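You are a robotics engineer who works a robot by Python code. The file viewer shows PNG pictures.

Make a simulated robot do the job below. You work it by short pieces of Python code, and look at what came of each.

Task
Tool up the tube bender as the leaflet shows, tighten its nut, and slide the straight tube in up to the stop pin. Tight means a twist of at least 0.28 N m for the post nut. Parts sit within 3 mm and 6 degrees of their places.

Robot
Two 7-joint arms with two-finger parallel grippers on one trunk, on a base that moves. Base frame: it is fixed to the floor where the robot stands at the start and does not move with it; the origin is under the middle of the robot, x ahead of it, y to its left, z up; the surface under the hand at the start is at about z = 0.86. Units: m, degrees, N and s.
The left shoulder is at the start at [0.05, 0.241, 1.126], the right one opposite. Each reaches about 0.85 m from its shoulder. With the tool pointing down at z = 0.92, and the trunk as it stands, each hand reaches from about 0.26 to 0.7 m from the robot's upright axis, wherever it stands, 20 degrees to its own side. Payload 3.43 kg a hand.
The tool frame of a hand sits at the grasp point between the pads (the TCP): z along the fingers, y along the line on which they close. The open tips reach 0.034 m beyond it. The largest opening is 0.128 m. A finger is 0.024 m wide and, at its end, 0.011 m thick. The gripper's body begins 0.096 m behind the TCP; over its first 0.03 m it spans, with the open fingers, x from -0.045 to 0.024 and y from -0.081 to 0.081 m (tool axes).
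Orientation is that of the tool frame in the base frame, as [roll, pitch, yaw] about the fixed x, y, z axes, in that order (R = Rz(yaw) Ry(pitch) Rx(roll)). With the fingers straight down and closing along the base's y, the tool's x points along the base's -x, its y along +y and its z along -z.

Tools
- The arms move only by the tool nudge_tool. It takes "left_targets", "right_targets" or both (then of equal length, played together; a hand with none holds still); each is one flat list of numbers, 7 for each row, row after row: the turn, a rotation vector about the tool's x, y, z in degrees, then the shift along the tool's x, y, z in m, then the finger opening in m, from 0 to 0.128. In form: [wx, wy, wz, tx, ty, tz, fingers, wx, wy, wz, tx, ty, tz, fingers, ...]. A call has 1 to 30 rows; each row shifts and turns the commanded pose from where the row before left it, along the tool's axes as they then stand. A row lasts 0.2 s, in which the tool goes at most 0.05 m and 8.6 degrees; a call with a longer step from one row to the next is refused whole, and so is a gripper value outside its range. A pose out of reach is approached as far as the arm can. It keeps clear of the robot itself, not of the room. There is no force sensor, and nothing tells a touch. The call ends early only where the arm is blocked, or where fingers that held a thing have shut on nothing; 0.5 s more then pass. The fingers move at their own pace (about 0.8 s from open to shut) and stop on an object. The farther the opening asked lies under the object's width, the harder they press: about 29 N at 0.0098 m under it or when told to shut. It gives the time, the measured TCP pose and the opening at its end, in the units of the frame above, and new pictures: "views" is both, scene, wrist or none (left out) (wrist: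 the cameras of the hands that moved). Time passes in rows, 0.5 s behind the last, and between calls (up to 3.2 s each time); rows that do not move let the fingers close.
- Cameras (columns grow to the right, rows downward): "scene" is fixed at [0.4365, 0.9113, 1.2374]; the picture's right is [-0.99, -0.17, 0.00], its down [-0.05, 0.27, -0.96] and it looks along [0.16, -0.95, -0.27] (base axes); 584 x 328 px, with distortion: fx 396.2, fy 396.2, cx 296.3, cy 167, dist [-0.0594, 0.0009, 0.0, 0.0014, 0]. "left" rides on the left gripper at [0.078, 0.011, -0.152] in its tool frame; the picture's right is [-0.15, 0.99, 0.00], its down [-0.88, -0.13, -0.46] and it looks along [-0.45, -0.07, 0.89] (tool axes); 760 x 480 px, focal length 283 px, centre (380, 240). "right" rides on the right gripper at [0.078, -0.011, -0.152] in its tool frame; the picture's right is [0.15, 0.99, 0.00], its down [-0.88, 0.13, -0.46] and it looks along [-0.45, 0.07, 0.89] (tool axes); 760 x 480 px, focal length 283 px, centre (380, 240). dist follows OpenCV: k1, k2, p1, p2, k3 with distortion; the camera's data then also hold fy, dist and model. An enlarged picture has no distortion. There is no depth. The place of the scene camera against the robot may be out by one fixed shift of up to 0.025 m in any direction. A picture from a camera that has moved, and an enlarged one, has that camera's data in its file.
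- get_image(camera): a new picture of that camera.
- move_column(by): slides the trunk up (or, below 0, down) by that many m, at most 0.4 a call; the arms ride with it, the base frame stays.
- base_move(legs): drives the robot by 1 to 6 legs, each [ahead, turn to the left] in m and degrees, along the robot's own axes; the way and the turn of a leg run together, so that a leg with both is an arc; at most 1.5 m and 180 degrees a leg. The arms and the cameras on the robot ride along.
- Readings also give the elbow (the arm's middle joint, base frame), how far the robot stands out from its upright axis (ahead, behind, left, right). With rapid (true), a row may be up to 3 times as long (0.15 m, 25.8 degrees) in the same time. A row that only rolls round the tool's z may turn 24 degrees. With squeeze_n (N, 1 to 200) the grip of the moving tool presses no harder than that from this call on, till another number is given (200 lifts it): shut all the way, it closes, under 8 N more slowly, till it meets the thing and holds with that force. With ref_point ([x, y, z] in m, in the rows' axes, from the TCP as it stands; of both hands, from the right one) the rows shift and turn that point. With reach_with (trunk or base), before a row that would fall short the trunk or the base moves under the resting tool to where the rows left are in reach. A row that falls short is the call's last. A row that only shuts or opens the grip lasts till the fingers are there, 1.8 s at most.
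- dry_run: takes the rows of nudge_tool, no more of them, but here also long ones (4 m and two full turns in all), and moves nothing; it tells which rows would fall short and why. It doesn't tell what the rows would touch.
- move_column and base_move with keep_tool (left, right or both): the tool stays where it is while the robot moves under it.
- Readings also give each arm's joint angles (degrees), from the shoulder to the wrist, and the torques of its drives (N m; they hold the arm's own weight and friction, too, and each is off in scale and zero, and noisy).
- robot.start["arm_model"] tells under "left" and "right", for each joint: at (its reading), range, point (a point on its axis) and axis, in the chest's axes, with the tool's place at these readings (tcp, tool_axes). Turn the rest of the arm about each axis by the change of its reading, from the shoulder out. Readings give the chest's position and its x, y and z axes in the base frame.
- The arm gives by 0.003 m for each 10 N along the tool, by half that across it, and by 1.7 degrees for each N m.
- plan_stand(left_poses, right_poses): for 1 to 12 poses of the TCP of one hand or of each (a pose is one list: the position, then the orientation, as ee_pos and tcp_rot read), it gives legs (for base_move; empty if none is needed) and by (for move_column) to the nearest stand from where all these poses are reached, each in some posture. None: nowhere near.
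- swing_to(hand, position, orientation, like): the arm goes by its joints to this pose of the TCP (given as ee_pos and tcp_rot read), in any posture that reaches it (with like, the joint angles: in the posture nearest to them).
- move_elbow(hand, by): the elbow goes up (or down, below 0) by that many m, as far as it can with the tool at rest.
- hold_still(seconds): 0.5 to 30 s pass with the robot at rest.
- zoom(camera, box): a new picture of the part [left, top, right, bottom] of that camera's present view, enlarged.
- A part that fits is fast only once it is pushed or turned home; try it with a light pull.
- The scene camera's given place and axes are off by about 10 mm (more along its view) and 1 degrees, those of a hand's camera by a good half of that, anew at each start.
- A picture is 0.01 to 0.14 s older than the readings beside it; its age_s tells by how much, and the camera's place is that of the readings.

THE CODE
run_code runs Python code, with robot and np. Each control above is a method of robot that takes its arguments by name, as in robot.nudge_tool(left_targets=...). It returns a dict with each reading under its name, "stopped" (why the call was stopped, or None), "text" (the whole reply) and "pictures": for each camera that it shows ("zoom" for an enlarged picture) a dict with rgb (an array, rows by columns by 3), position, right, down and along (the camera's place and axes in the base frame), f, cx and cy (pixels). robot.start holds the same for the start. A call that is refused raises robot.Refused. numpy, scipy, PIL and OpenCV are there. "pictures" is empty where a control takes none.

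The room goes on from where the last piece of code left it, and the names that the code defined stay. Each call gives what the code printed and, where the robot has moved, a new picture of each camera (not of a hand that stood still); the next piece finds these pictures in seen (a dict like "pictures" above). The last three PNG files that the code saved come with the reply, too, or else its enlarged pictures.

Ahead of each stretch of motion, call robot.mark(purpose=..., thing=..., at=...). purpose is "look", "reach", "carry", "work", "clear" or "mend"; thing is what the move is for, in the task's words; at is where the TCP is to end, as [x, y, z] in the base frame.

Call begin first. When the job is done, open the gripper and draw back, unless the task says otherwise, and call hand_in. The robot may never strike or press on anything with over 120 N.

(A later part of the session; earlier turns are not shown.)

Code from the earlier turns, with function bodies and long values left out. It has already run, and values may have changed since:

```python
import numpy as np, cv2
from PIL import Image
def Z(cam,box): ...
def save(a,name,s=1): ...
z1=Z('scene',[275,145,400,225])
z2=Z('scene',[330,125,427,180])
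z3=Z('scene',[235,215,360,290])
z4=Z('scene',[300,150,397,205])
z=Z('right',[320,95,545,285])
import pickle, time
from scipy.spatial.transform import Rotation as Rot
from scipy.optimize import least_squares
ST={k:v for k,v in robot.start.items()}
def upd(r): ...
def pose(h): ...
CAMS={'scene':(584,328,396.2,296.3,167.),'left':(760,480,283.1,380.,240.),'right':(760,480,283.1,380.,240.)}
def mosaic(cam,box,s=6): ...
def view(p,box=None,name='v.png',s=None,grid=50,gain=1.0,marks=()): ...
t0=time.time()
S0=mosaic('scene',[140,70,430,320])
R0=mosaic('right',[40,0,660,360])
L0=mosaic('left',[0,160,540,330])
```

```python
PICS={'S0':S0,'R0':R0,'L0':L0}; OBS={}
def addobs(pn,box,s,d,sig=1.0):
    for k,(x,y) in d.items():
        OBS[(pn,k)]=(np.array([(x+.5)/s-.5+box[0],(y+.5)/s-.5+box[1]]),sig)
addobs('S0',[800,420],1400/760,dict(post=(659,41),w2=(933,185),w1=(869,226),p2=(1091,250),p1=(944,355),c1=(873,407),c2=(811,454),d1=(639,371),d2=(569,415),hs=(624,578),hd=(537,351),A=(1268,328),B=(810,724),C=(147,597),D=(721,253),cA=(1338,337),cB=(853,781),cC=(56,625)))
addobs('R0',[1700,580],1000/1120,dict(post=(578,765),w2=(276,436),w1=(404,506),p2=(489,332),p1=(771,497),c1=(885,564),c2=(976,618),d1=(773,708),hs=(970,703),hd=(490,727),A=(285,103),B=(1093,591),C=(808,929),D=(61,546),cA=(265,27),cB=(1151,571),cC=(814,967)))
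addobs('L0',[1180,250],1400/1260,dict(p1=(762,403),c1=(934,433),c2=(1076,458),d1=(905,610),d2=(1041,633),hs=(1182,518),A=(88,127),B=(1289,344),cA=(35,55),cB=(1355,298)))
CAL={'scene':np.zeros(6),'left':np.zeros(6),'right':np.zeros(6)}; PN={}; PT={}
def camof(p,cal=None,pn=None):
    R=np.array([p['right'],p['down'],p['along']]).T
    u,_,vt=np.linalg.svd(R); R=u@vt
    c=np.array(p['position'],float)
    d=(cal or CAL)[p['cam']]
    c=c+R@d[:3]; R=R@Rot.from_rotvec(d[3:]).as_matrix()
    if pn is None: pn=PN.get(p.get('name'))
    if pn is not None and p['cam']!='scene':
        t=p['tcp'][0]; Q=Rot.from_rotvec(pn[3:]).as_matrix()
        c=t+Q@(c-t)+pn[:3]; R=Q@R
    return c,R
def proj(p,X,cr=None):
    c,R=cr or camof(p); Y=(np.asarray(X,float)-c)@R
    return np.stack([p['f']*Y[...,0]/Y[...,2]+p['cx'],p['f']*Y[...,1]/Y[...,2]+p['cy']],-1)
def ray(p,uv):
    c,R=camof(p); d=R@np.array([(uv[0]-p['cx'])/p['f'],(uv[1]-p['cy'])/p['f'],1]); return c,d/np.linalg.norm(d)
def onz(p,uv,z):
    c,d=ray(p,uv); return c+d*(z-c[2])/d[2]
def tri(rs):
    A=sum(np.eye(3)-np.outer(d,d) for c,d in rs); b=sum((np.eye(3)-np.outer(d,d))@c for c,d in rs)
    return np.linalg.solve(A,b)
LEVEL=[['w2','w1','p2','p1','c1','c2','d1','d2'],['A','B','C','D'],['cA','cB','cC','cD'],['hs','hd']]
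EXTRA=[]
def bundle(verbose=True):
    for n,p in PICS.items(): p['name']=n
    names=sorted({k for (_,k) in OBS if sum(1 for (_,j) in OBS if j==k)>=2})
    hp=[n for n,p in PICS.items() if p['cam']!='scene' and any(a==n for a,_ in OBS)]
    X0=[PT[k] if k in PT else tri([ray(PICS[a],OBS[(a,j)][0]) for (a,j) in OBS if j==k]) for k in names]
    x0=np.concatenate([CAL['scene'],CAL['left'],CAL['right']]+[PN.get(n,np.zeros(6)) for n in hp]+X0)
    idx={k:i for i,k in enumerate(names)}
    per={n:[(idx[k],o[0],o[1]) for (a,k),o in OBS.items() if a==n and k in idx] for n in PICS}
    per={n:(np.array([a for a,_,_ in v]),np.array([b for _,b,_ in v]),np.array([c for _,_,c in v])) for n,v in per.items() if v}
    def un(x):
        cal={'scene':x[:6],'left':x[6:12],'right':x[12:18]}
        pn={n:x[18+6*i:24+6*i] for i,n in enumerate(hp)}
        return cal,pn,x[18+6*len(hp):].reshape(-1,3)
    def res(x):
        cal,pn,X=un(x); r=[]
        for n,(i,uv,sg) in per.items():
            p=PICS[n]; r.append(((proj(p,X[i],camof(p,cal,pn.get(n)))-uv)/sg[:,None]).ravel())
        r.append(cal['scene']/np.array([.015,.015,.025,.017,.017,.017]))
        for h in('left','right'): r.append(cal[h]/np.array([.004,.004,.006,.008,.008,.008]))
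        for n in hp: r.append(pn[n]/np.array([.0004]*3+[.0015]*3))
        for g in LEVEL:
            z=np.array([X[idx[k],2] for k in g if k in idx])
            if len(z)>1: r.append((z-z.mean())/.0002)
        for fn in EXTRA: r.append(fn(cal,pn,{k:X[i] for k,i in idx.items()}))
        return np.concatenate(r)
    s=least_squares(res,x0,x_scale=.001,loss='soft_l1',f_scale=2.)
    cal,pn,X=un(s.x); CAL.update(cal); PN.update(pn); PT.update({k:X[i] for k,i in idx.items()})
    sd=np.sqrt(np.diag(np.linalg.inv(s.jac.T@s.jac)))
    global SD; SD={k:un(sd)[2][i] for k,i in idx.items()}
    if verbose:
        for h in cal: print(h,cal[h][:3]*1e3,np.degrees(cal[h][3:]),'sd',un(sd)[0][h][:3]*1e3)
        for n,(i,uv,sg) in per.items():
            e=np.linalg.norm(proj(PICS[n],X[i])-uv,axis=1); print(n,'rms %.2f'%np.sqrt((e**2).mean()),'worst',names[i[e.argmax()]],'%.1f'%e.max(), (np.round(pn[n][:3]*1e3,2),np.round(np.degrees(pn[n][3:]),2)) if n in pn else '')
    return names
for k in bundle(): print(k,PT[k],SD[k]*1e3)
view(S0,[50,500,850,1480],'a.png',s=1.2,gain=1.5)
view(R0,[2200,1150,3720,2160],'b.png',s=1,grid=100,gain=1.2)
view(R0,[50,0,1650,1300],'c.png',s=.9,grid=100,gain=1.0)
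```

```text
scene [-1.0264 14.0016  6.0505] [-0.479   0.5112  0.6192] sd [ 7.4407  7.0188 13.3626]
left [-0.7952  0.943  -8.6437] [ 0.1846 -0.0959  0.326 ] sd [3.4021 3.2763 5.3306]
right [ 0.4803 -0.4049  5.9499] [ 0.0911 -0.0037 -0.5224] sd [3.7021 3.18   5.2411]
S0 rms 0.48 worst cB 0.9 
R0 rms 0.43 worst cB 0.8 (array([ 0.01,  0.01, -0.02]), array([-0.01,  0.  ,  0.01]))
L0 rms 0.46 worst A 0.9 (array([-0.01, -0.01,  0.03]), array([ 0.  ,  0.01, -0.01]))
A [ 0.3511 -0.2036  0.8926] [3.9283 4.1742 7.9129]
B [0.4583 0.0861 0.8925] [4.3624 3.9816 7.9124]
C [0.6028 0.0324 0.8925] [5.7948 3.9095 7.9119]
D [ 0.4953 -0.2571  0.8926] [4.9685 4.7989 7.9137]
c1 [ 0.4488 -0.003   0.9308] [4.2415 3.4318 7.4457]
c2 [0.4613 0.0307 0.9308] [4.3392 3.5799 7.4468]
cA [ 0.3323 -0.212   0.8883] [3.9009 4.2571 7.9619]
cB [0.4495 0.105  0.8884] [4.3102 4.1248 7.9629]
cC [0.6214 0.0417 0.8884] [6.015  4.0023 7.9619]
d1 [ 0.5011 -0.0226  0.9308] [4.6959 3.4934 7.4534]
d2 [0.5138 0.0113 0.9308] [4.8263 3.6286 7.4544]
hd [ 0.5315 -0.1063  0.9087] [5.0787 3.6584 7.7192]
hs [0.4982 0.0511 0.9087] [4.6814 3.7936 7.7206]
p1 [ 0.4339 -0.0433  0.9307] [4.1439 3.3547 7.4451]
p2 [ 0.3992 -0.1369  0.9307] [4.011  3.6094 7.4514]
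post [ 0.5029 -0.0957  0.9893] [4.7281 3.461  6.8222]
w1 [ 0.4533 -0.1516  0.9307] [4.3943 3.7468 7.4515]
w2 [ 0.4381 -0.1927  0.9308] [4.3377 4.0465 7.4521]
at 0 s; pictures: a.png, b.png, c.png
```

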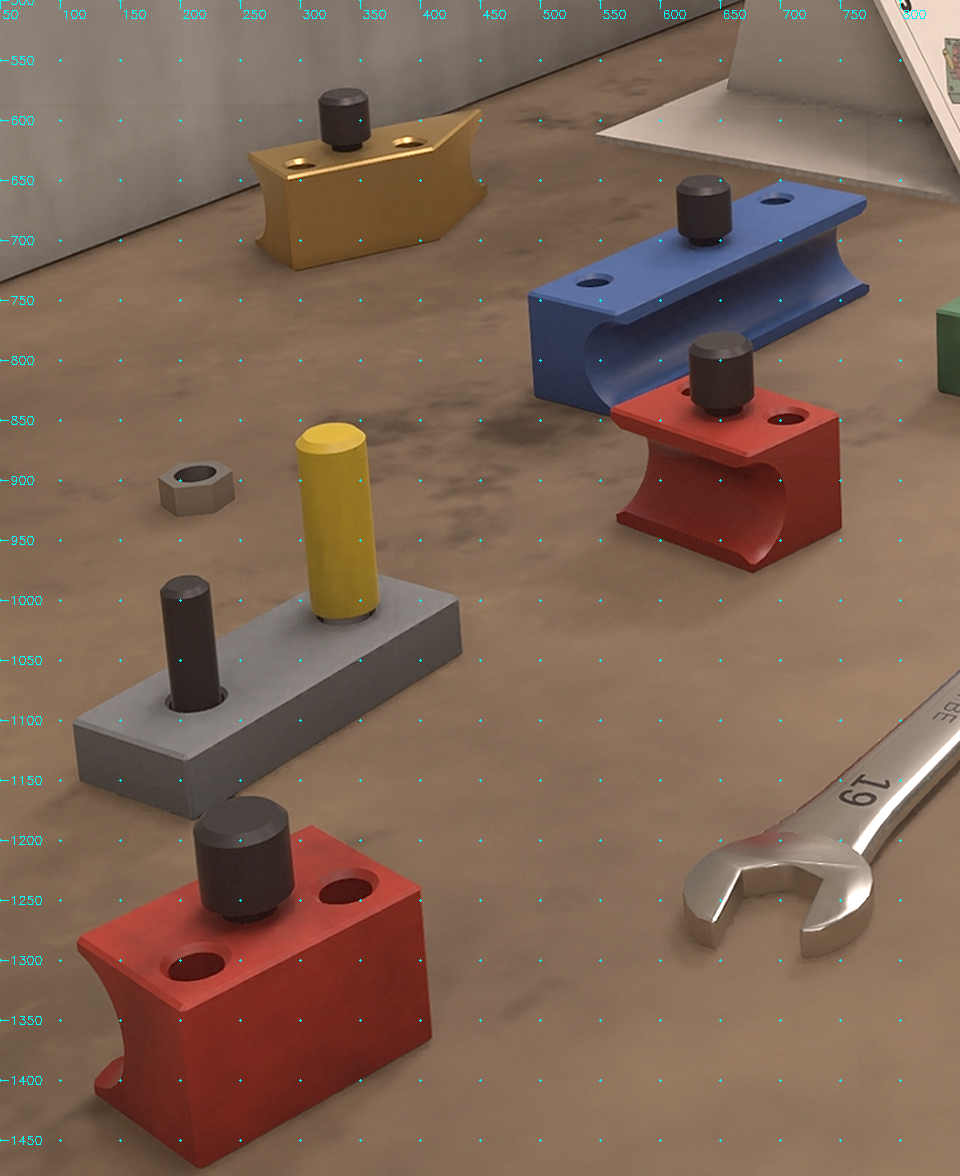

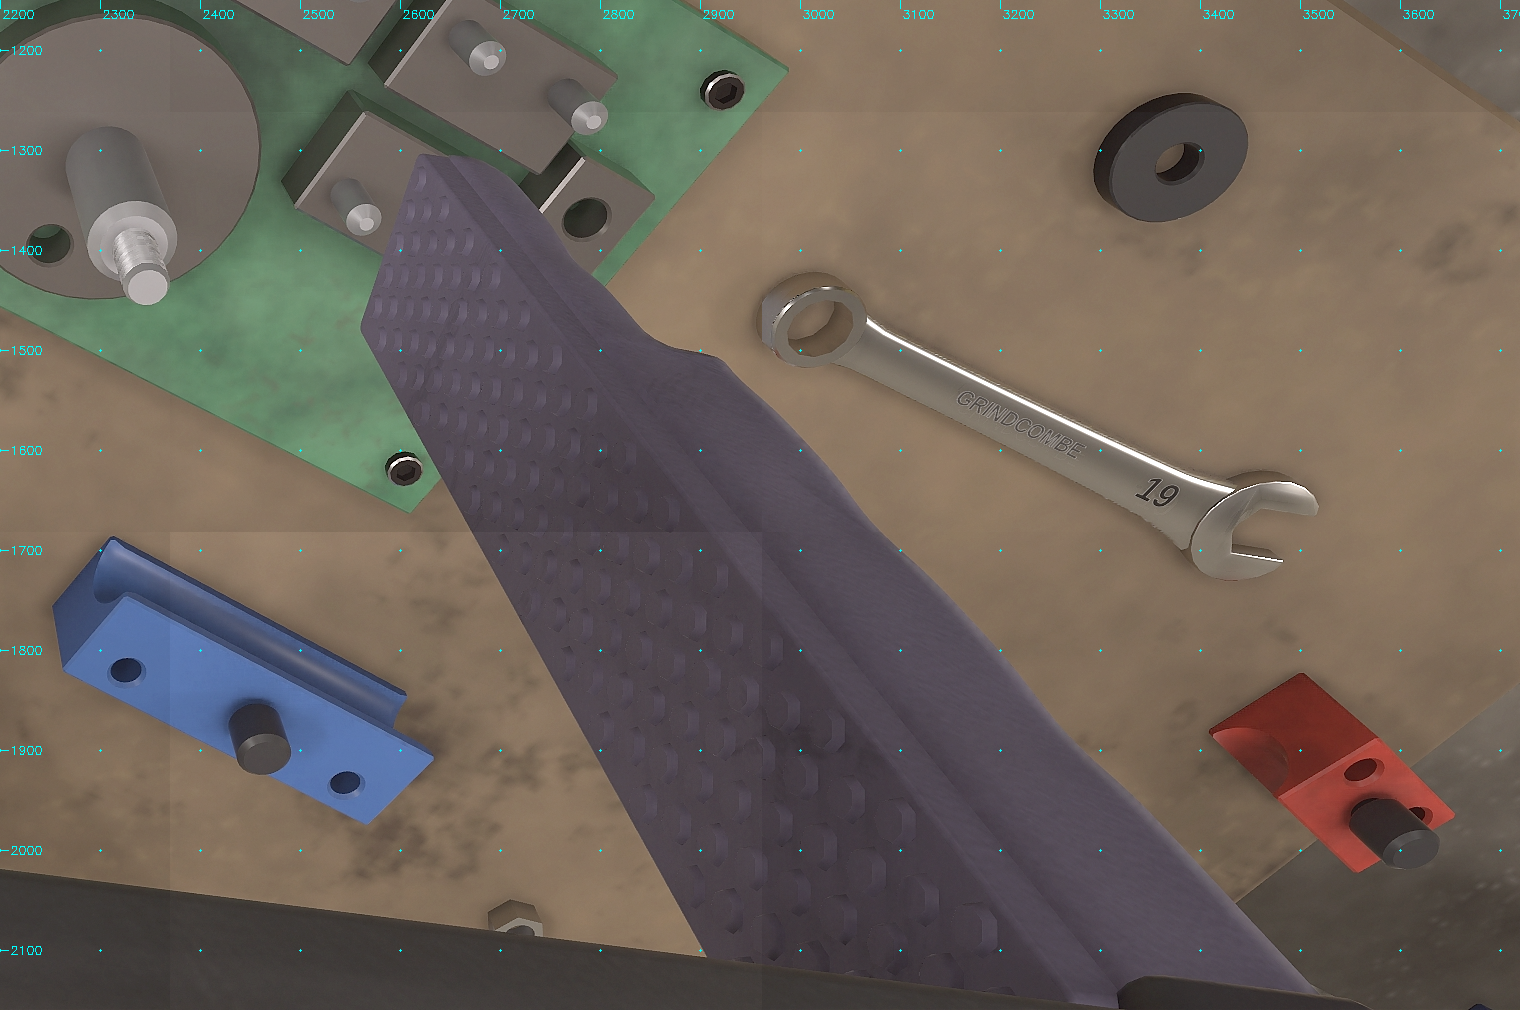

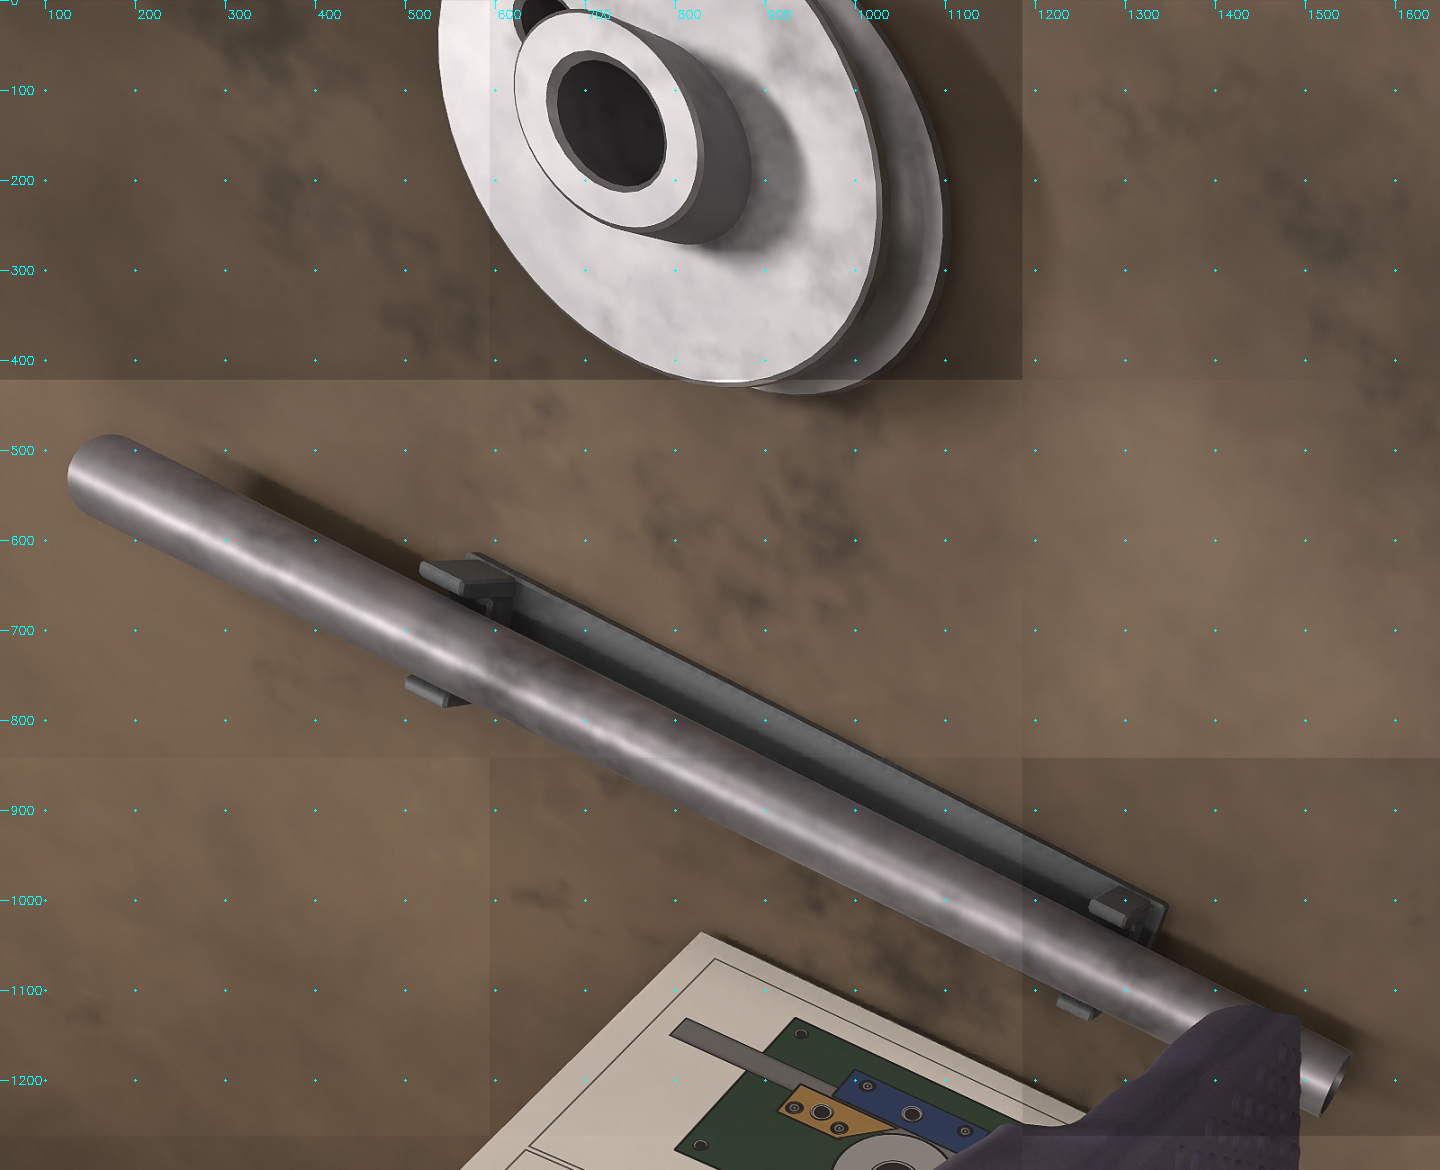

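```python
addobs('S0',[50,500],1.2,dict(bk=(704,183),bh1=(776,199),bh2=(594,280),r1k=(242,812),r1h1=(346,887),r1h2=(196,962),r2k=(720,341),r2h1=(787,416),wk=(343,95),wh2=(299,163),wh1=(409,142),yp=(331,432),bp=(185,584),nut=(196,472)),1.5)
addobs('R0',[2200,1150],1,dict(bk=(264,756),bh1=(127,672),bh2=(346,784),r1k=(1413,849),r1h1=(1363,770),wash=(1179,163),ring=(820,326)),1.5)
addobs('R0',[50,0],.9,dict(die=(606,121)),2)
for k in bundle(): 
    if k in('bk','bh1','bh2','r1k','r1h1','post','hs','hd'): print(k,PT[k],SD[k]*1e3)
def px(box,s,x,y): return np.array([(x+.5)/s-.5+box[0],(y+.5)/s-.5+box[1]])
def vert(p,uv,xy):
    c,d=ray(p,uv); t=((np.array(xy)[:2]-c[:2])@d[:2])/(d[:2]@d[:2]); return c+t*d
print('table',vert(S0,px([800,420],1400/760,847,916),PT['cB']),vert(S0,px([800,420],1400/760,59,748),PT['cC']))
view(S0,[950,330,1740,760],'a.png',s=1.8,gain=1.5)
view(S0,[550,880,1350,1330],'b.png',s=1.8,gain=1.5)
view(L0,[0,0,1300,1000],'c.png',s=1,grid=100,gain=1.0)
```

```text
scene [-0.8634 13.9838  5.7736] [-0.4823  0.5062  0.6339] sd [ 7.4323  7.0131 13.3063]
left [-0.8558  0.8468 -8.5867] [ 0.1886 -0.1027  0.3309] sd [3.4001 3.2651 5.2802]
right [ 0.5095 -0.2888  5.9517] [ 0.1213 -0.0186 -0.5269] sd [3.7018 3.1668 5.2202]
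S0 rms 0.45 worst cB 0.9 
R0 rms 0.44 worst r1h1 0.8 (array([ 0.01,  0.01, -0.02]), array([-0.01,  0.  ,  0.01]))
L0 rms 0.46 worst A 0.9 (array([-0.01, -0.01,  0.03]), array([ 0.  ,  0.01, -0.01]))
bh1 [ 0.6972 -0.0418  0.8966] [6.9216 3.9104 7.8364]
bh2 [0.7359 0.0499 0.8967] [7.3873 4.3159 7.839 ]
bk [0.7093 0.0067 0.9179] [7.0439 4.0345 7.592 ]
hd [ 0.5314 -0.1065  0.9086] [5.0271 3.5262 7.6759]
hs [0.4981 0.051  0.9086] [4.6584 3.6868 7.6769]
post [ 0.5028 -0.0958  0.9893] [4.6902 3.3796 6.7961]
r1h1 [0.6711 0.4148 0.8971] [6.9134 7.8425 7.8859]
r1k [0.6873 0.4248 0.9191] [7.1118 7.9971 7.6354]
table [0.4494 0.1049 0.8594] [0.6212 0.0416 0.8599]
at 0 s; pictures: a.png, b.png, c.png
```

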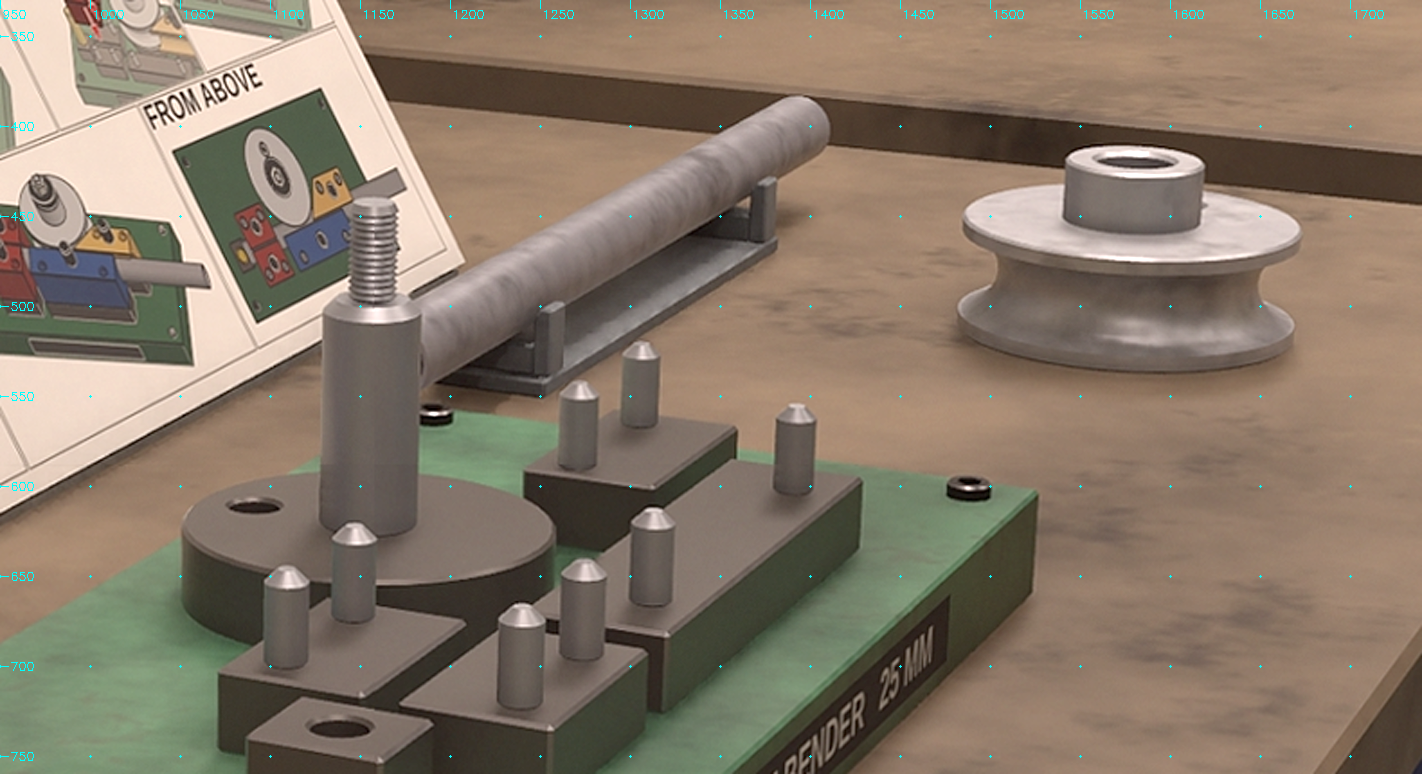

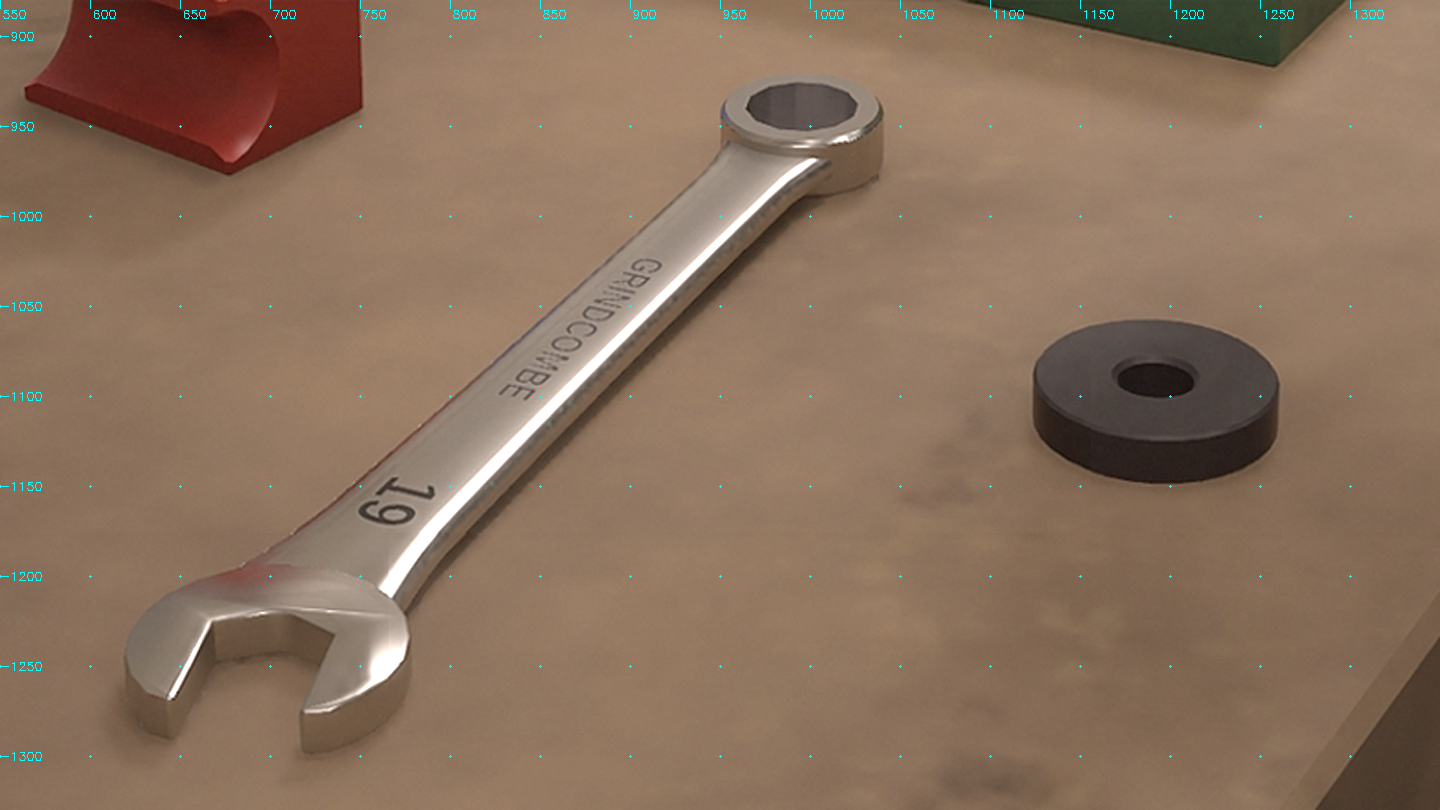

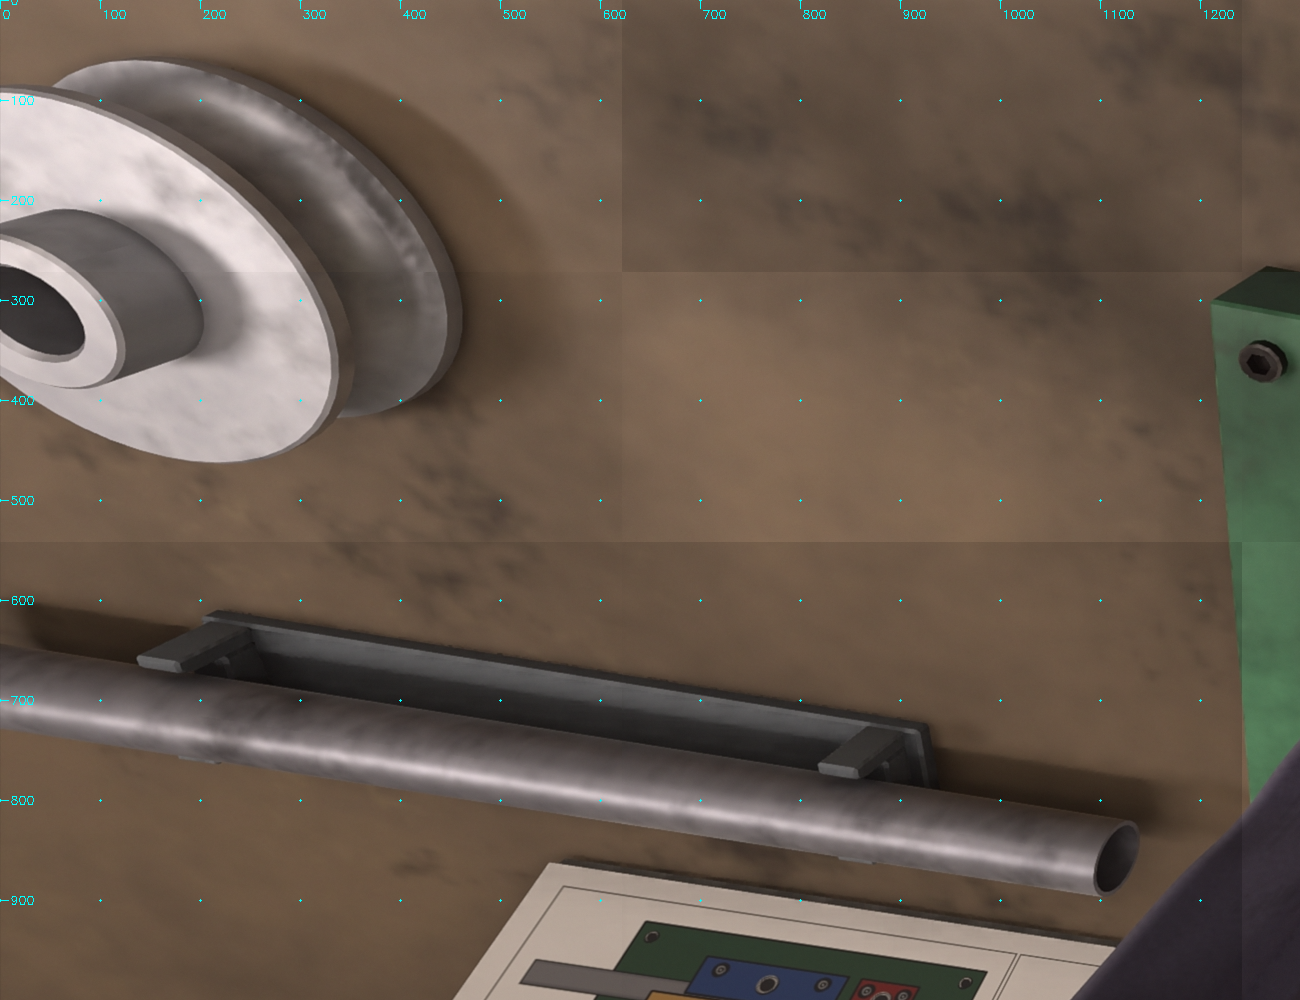

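```python
addobs('S0',[950,330],1.8,dict(die=(1135,160)),1.5)
addobs('S0',[550,880],1.8,dict(wash=(1156,377),ring=(802,106)),1.5)
addobs('L0',[0,0],1,dict(te=(1117,858)),1.5); addobs('R0',[50,0],.9,dict(te=(1336,1086)),1.5)
bundle(False)
for k in ('die','wash','ring','te'): print(k,PT[k])
TZ=0.860
o=lambda k:OBS[('S0',k)][0]
for k,z in (('r2k',.9185),('r2h1',.897),('r1h2',.897),('wk',.9185),('wh1',.897),('wh2',.897),('nut',.8705)): print(k,onz(S0,o(k),z))
P=lambda x,y:px([50,500],1.2,x,y)
b=onz(S0,P(192,820),TZ); print('pin block corner',b,vert(S0,P(186,757),b))
zt=vert(S0,P(186,757),b)[2]
h1=onz(S0,P(196,699),zt); h2=onz(S0,P(345,612),zt); print(h1,h2,vert(S0,o('bp'),h1),vert(S0,o('yp'),h2))
def width(p,X,w): 
    c,R=camof(p); Y=(X-c)@R; return w/p['f']*Y[2]*Y[2]/np.hypot(Y[0],Y[2])
print('black dia',width(S0,h1+[0,0,.02],50/1.2),'yellow',width(S0,h2+[0,0,.03],69/1.2),'knob',width(S0,PT['bk'],54/1.2),'post',width(S0,PT['post'],99/1.8),'thread',width(S0,PT['post'],49/1.8),'dowel',width(S0,PT['c2'],47/1.8),'hub',width(S0,PT['die'],139/1.8),'die',width(S0,PT['die'],338/1.8),'washer',width(S0,PT['wash'],246/1.8),width(S0,PT['wash'],77/1.8),'hs',width(S0,PT['hs'],62/1.842),'hd',width(S0,PT['hd'],51/1.842))
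print('post shoulder',vert(S0,px([950,330],1.8,372,299),PT['post']))
print('tube far end',onz(R0,px([50,0],.9,105,475),PT['te'][2]))
print('spanner jaw',onz(R0,px([2200,1150],1,1272,533),TZ+.009))
# plan view
res=0.001
xs=np.arange(1.15,0.0,-res); ys=np.arange(0.7,-0.9,-res)
G=np.stack(list(np.meshgrid(xs,ys,indexing='ij'))+[np.full((len(xs),len(ys)),TZ)],-1)
fullS=Z('scene',[0,0,584,328]); fullS['cam']='scene'
fullR=dict(robot.start['pictures']['right']); fullR['cam']='right'
def plan(p,G):
    uv=proj(p,G).astype(np.float32); return cv2.remap(p['rgb'],uv[...,0],uv[...,1],cv2.INTER_LINEAR)
for nm,p in (('a.png',fullS),('b.png',fullR)):
    im=plan(p,G)
    for x in np.arange(0.1,1.15,.1):
        for y in np.arange(-.8,.7,.1):
            q=(int((0.7-y)/res),int((1.15-x)/res)); cv2.circle(im,q,2,(0,255,255),-1); cv2.putText(im,'%.1f,%.1f'%(x,y),q,0,.35,(0,255,255))
    save(im,nm)
```

```text
die [ 0.2817 -0.4982  0.9168]
wash [0.466  0.2534 0.8678]
ring [0.5387 0.162  0.8711]
te [ 0.5122 -0.3268  0.8889]
r2k [0.6628 0.1533 0.9185]
r2h1 [0.6427 0.1559 0.897 ]
r1h2 [0.69   0.4456 0.897 ]
wk [ 0.8759 -0.0775  0.9185]
wh1 [ 0.8556 -0.089   0.897 ]
wh2 [ 0.887  -0.0579  0.897 ]
nut [0.827  0.1619 0.8705]
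pin block corner [0.7466 0.3359 0.86  ] [0.7465 0.3359 0.8771]
[0.757  0.3082 0.8771] [0.7389 0.2571 0.8771] [0.7568 0.3081 0.9088] [0.7385 0.2569 0.929 ]
black dia 0.011910295359463469 yellow 0.01766112279750325 knob 0.018468309508658857 post 0.02370129658896334 thread 0.011730944776355593 dowel 0.010017637114703192 hub 0.04378973583075435 die 0.1064815159049998 washer 0.04153119438011503 0.012999601492962835 hs 0.012865456170315715 hd 0.012391307312749556
post shoulder [ 0.5029 -0.0959  0.965 ]
tube far end [ 0.3839 -0.6713  0.8889]
spanner jaw [0.5943 0.3574 0.869 ]
at 0 s; pictures: a.png, b.png
```

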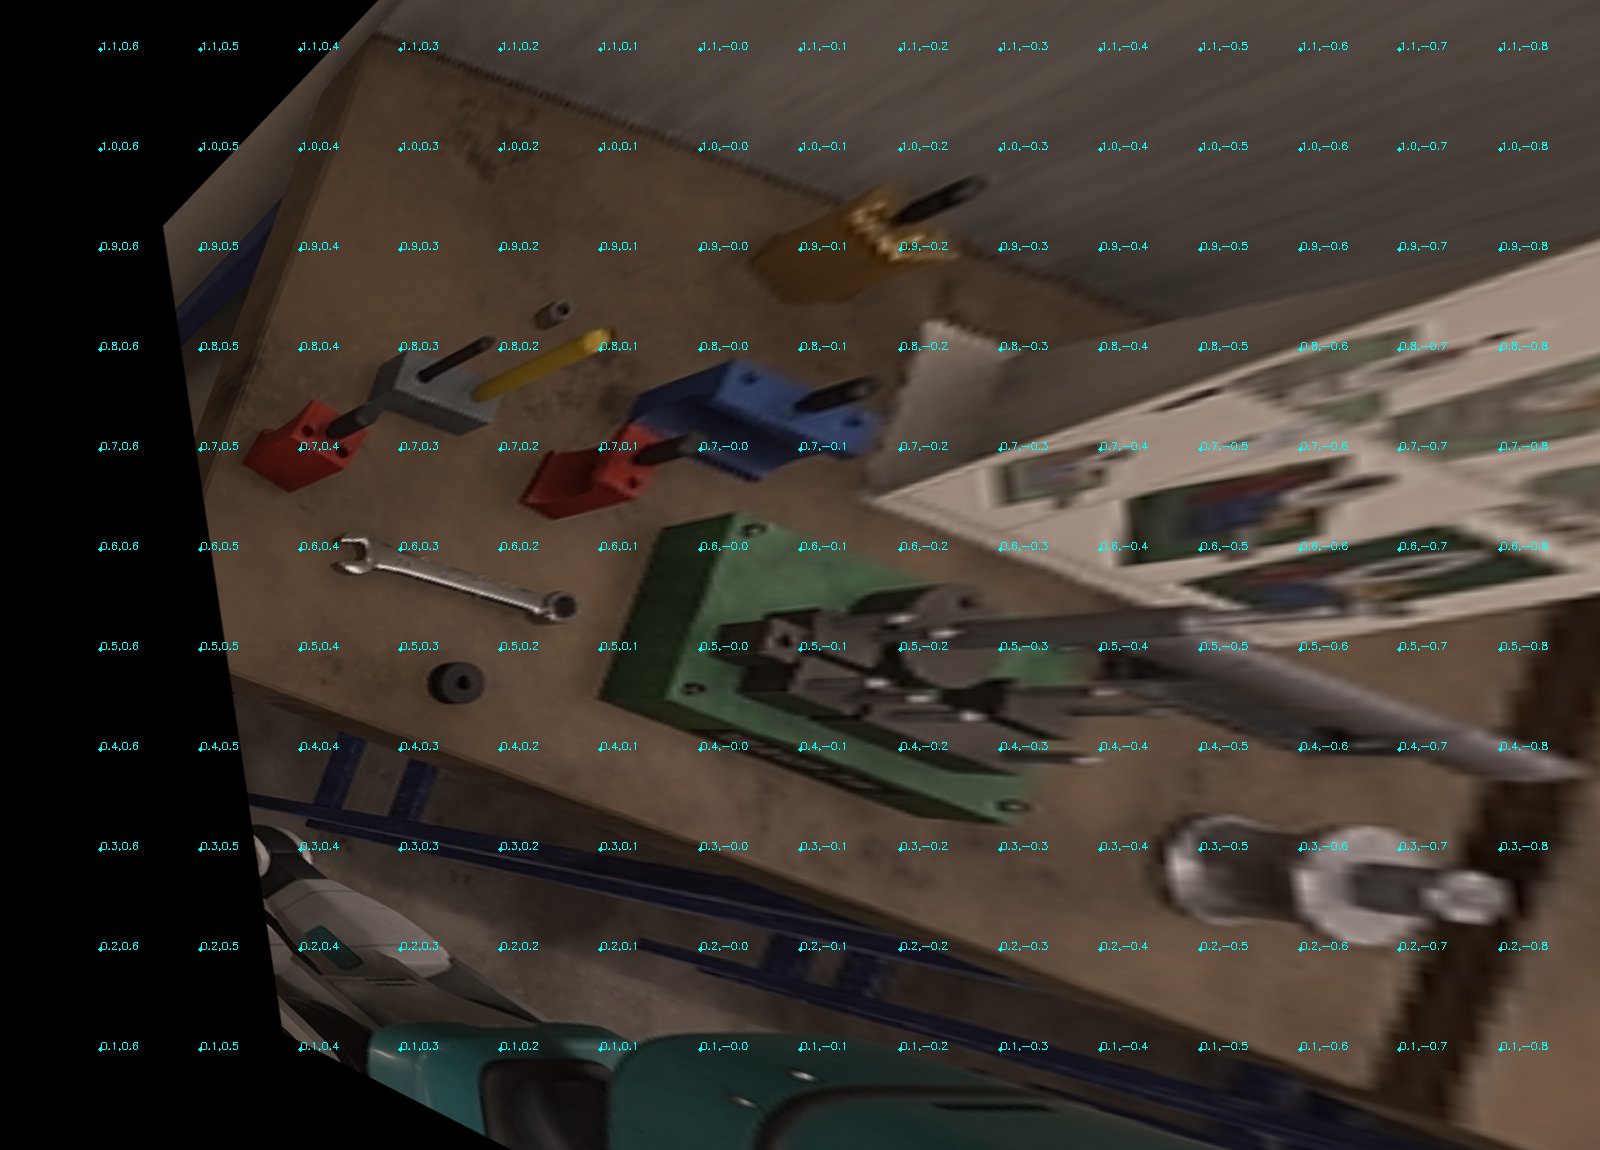

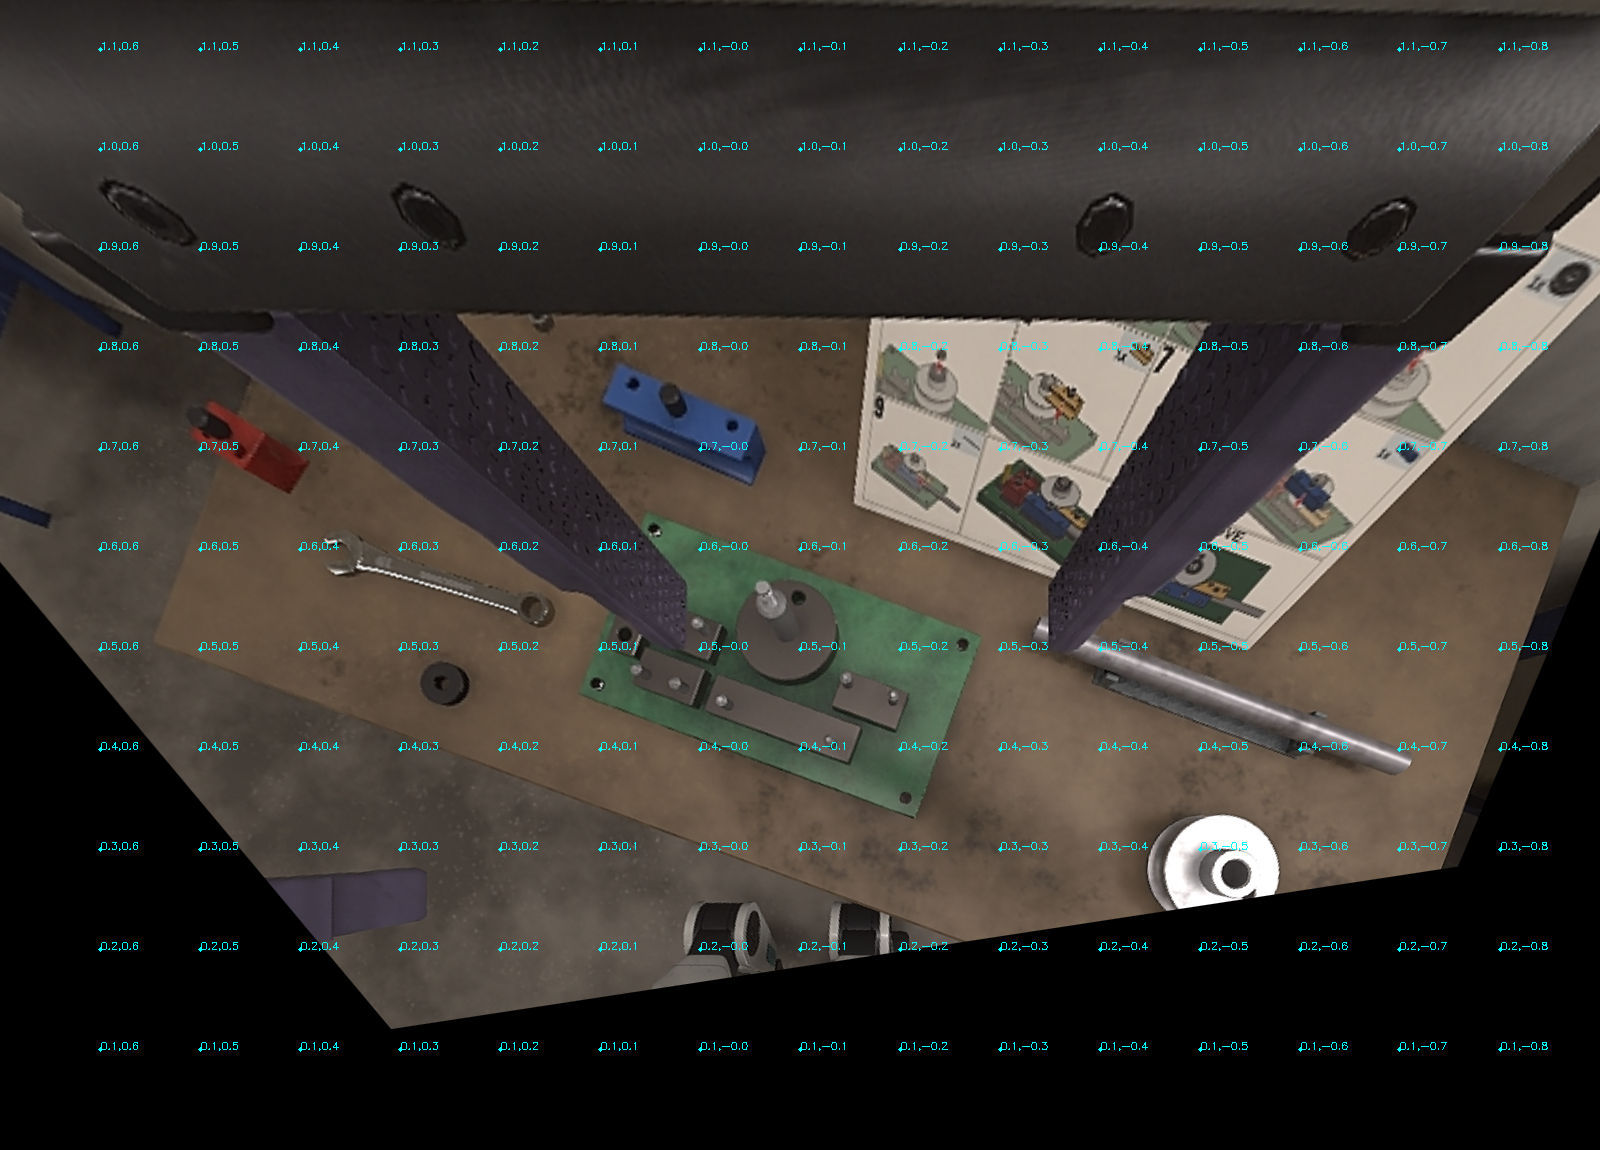

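```python
AM=robot.start['arm_model']
def fk(h,q,full=False):
    m=AM[h]; R=np.eye(3); t=np.zeros(3); pts=[]; axs=[]
    for i in range(7):
        a=np.array(m['axis'][i]); a=a/np.linalg.norm(a); p=np.array(m['point'][i])
        pts.append(R@p+t); axs.append(R@a)
        Q=Rot.from_rotvec(a*np.radians(q[i]-m['at'][i])).as_matrix()
        t=R@(p-Q@p)+t; R=R@Q
    T=np.array(m['tool_axes']).T; u,_,vt=np.linalg.svd(T); T=u@vt
    P_=R@np.array(m['tcp'])+t
    return (P_,R@T,np.array(pts),np.array(axs)) if full else (P_,R@T)
for h in AM:
    p=np.array(AM[h]['point']); print(h,np.linalg.norm(p[3]-p[1]),np.linalg.norm(p[5]-p[3]))
    for e in (2,20,40,144):
        q=list(AM[h]['at']); q[3]=e; pts=fk(h,q,True)[2]; print(e,np.linalg.norm(pts[5]-pts[1]))
ang=np.arctan2(*(PT['c2']-PT['p2'])[1::-1]); print(np.degrees(ang), np.degrees(np.arctan2(*(PT['B']-PT['A'])[1::-1])))
D=[180,0,160]
print(robot.plan_stand(left_poses=[[.7385,.257,.94]+D,[.757,.308,.93]+D,[.827,.162,.897]+D,[.466,.253,.897]+D,[.5,-.096,1.03]+D,[.687,.425,.94]+D],right_poses=[[.282,-.498,.935]+D,[.5,-.096,1.08]+D,[.448,-.5,.91]+D])['text'])
print(robot.plan_stand(left_poses=[[.876,-.0775,.937]+D])['text'])
z=Z('scene',[380,100,584,328]); z['cam']='scene'; view(z,name='a.png',s=2.4,gain=2); zS=z
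z=Z('left',[100,0,480,240]); z['cam']='left'; view(z,name='b.png',s=1.8,gain=1.5); zL=z
z=Z('right',[340,0,600,160]); z['cam']='right'; view(z,name='c.png',s=1.5,gain=1.5); zR=z
```

```text
left 0.31067045240897956 0.30068832700987913
2 0.6106531053193265
20 0.6077301477067824
40 0.586952112804752
144 0.22676822189159274
right 0.31063819790875685 0.3006973894133436
2 0.6106282019389423
20 0.6077110180061275
40 0.5869399039789414
144 0.2267915982342888
69.68009327482945 69.68507767557001
legs: [[0.15, 0.0], [0.0, -15.0]]
by: 0.1
legs: [[0.0, 45.0], [0.2121, 0.0], [0.0, -135.0]]
by: -0.1
at 0 s; pictures: scene, a.png, b.png, c.png
```

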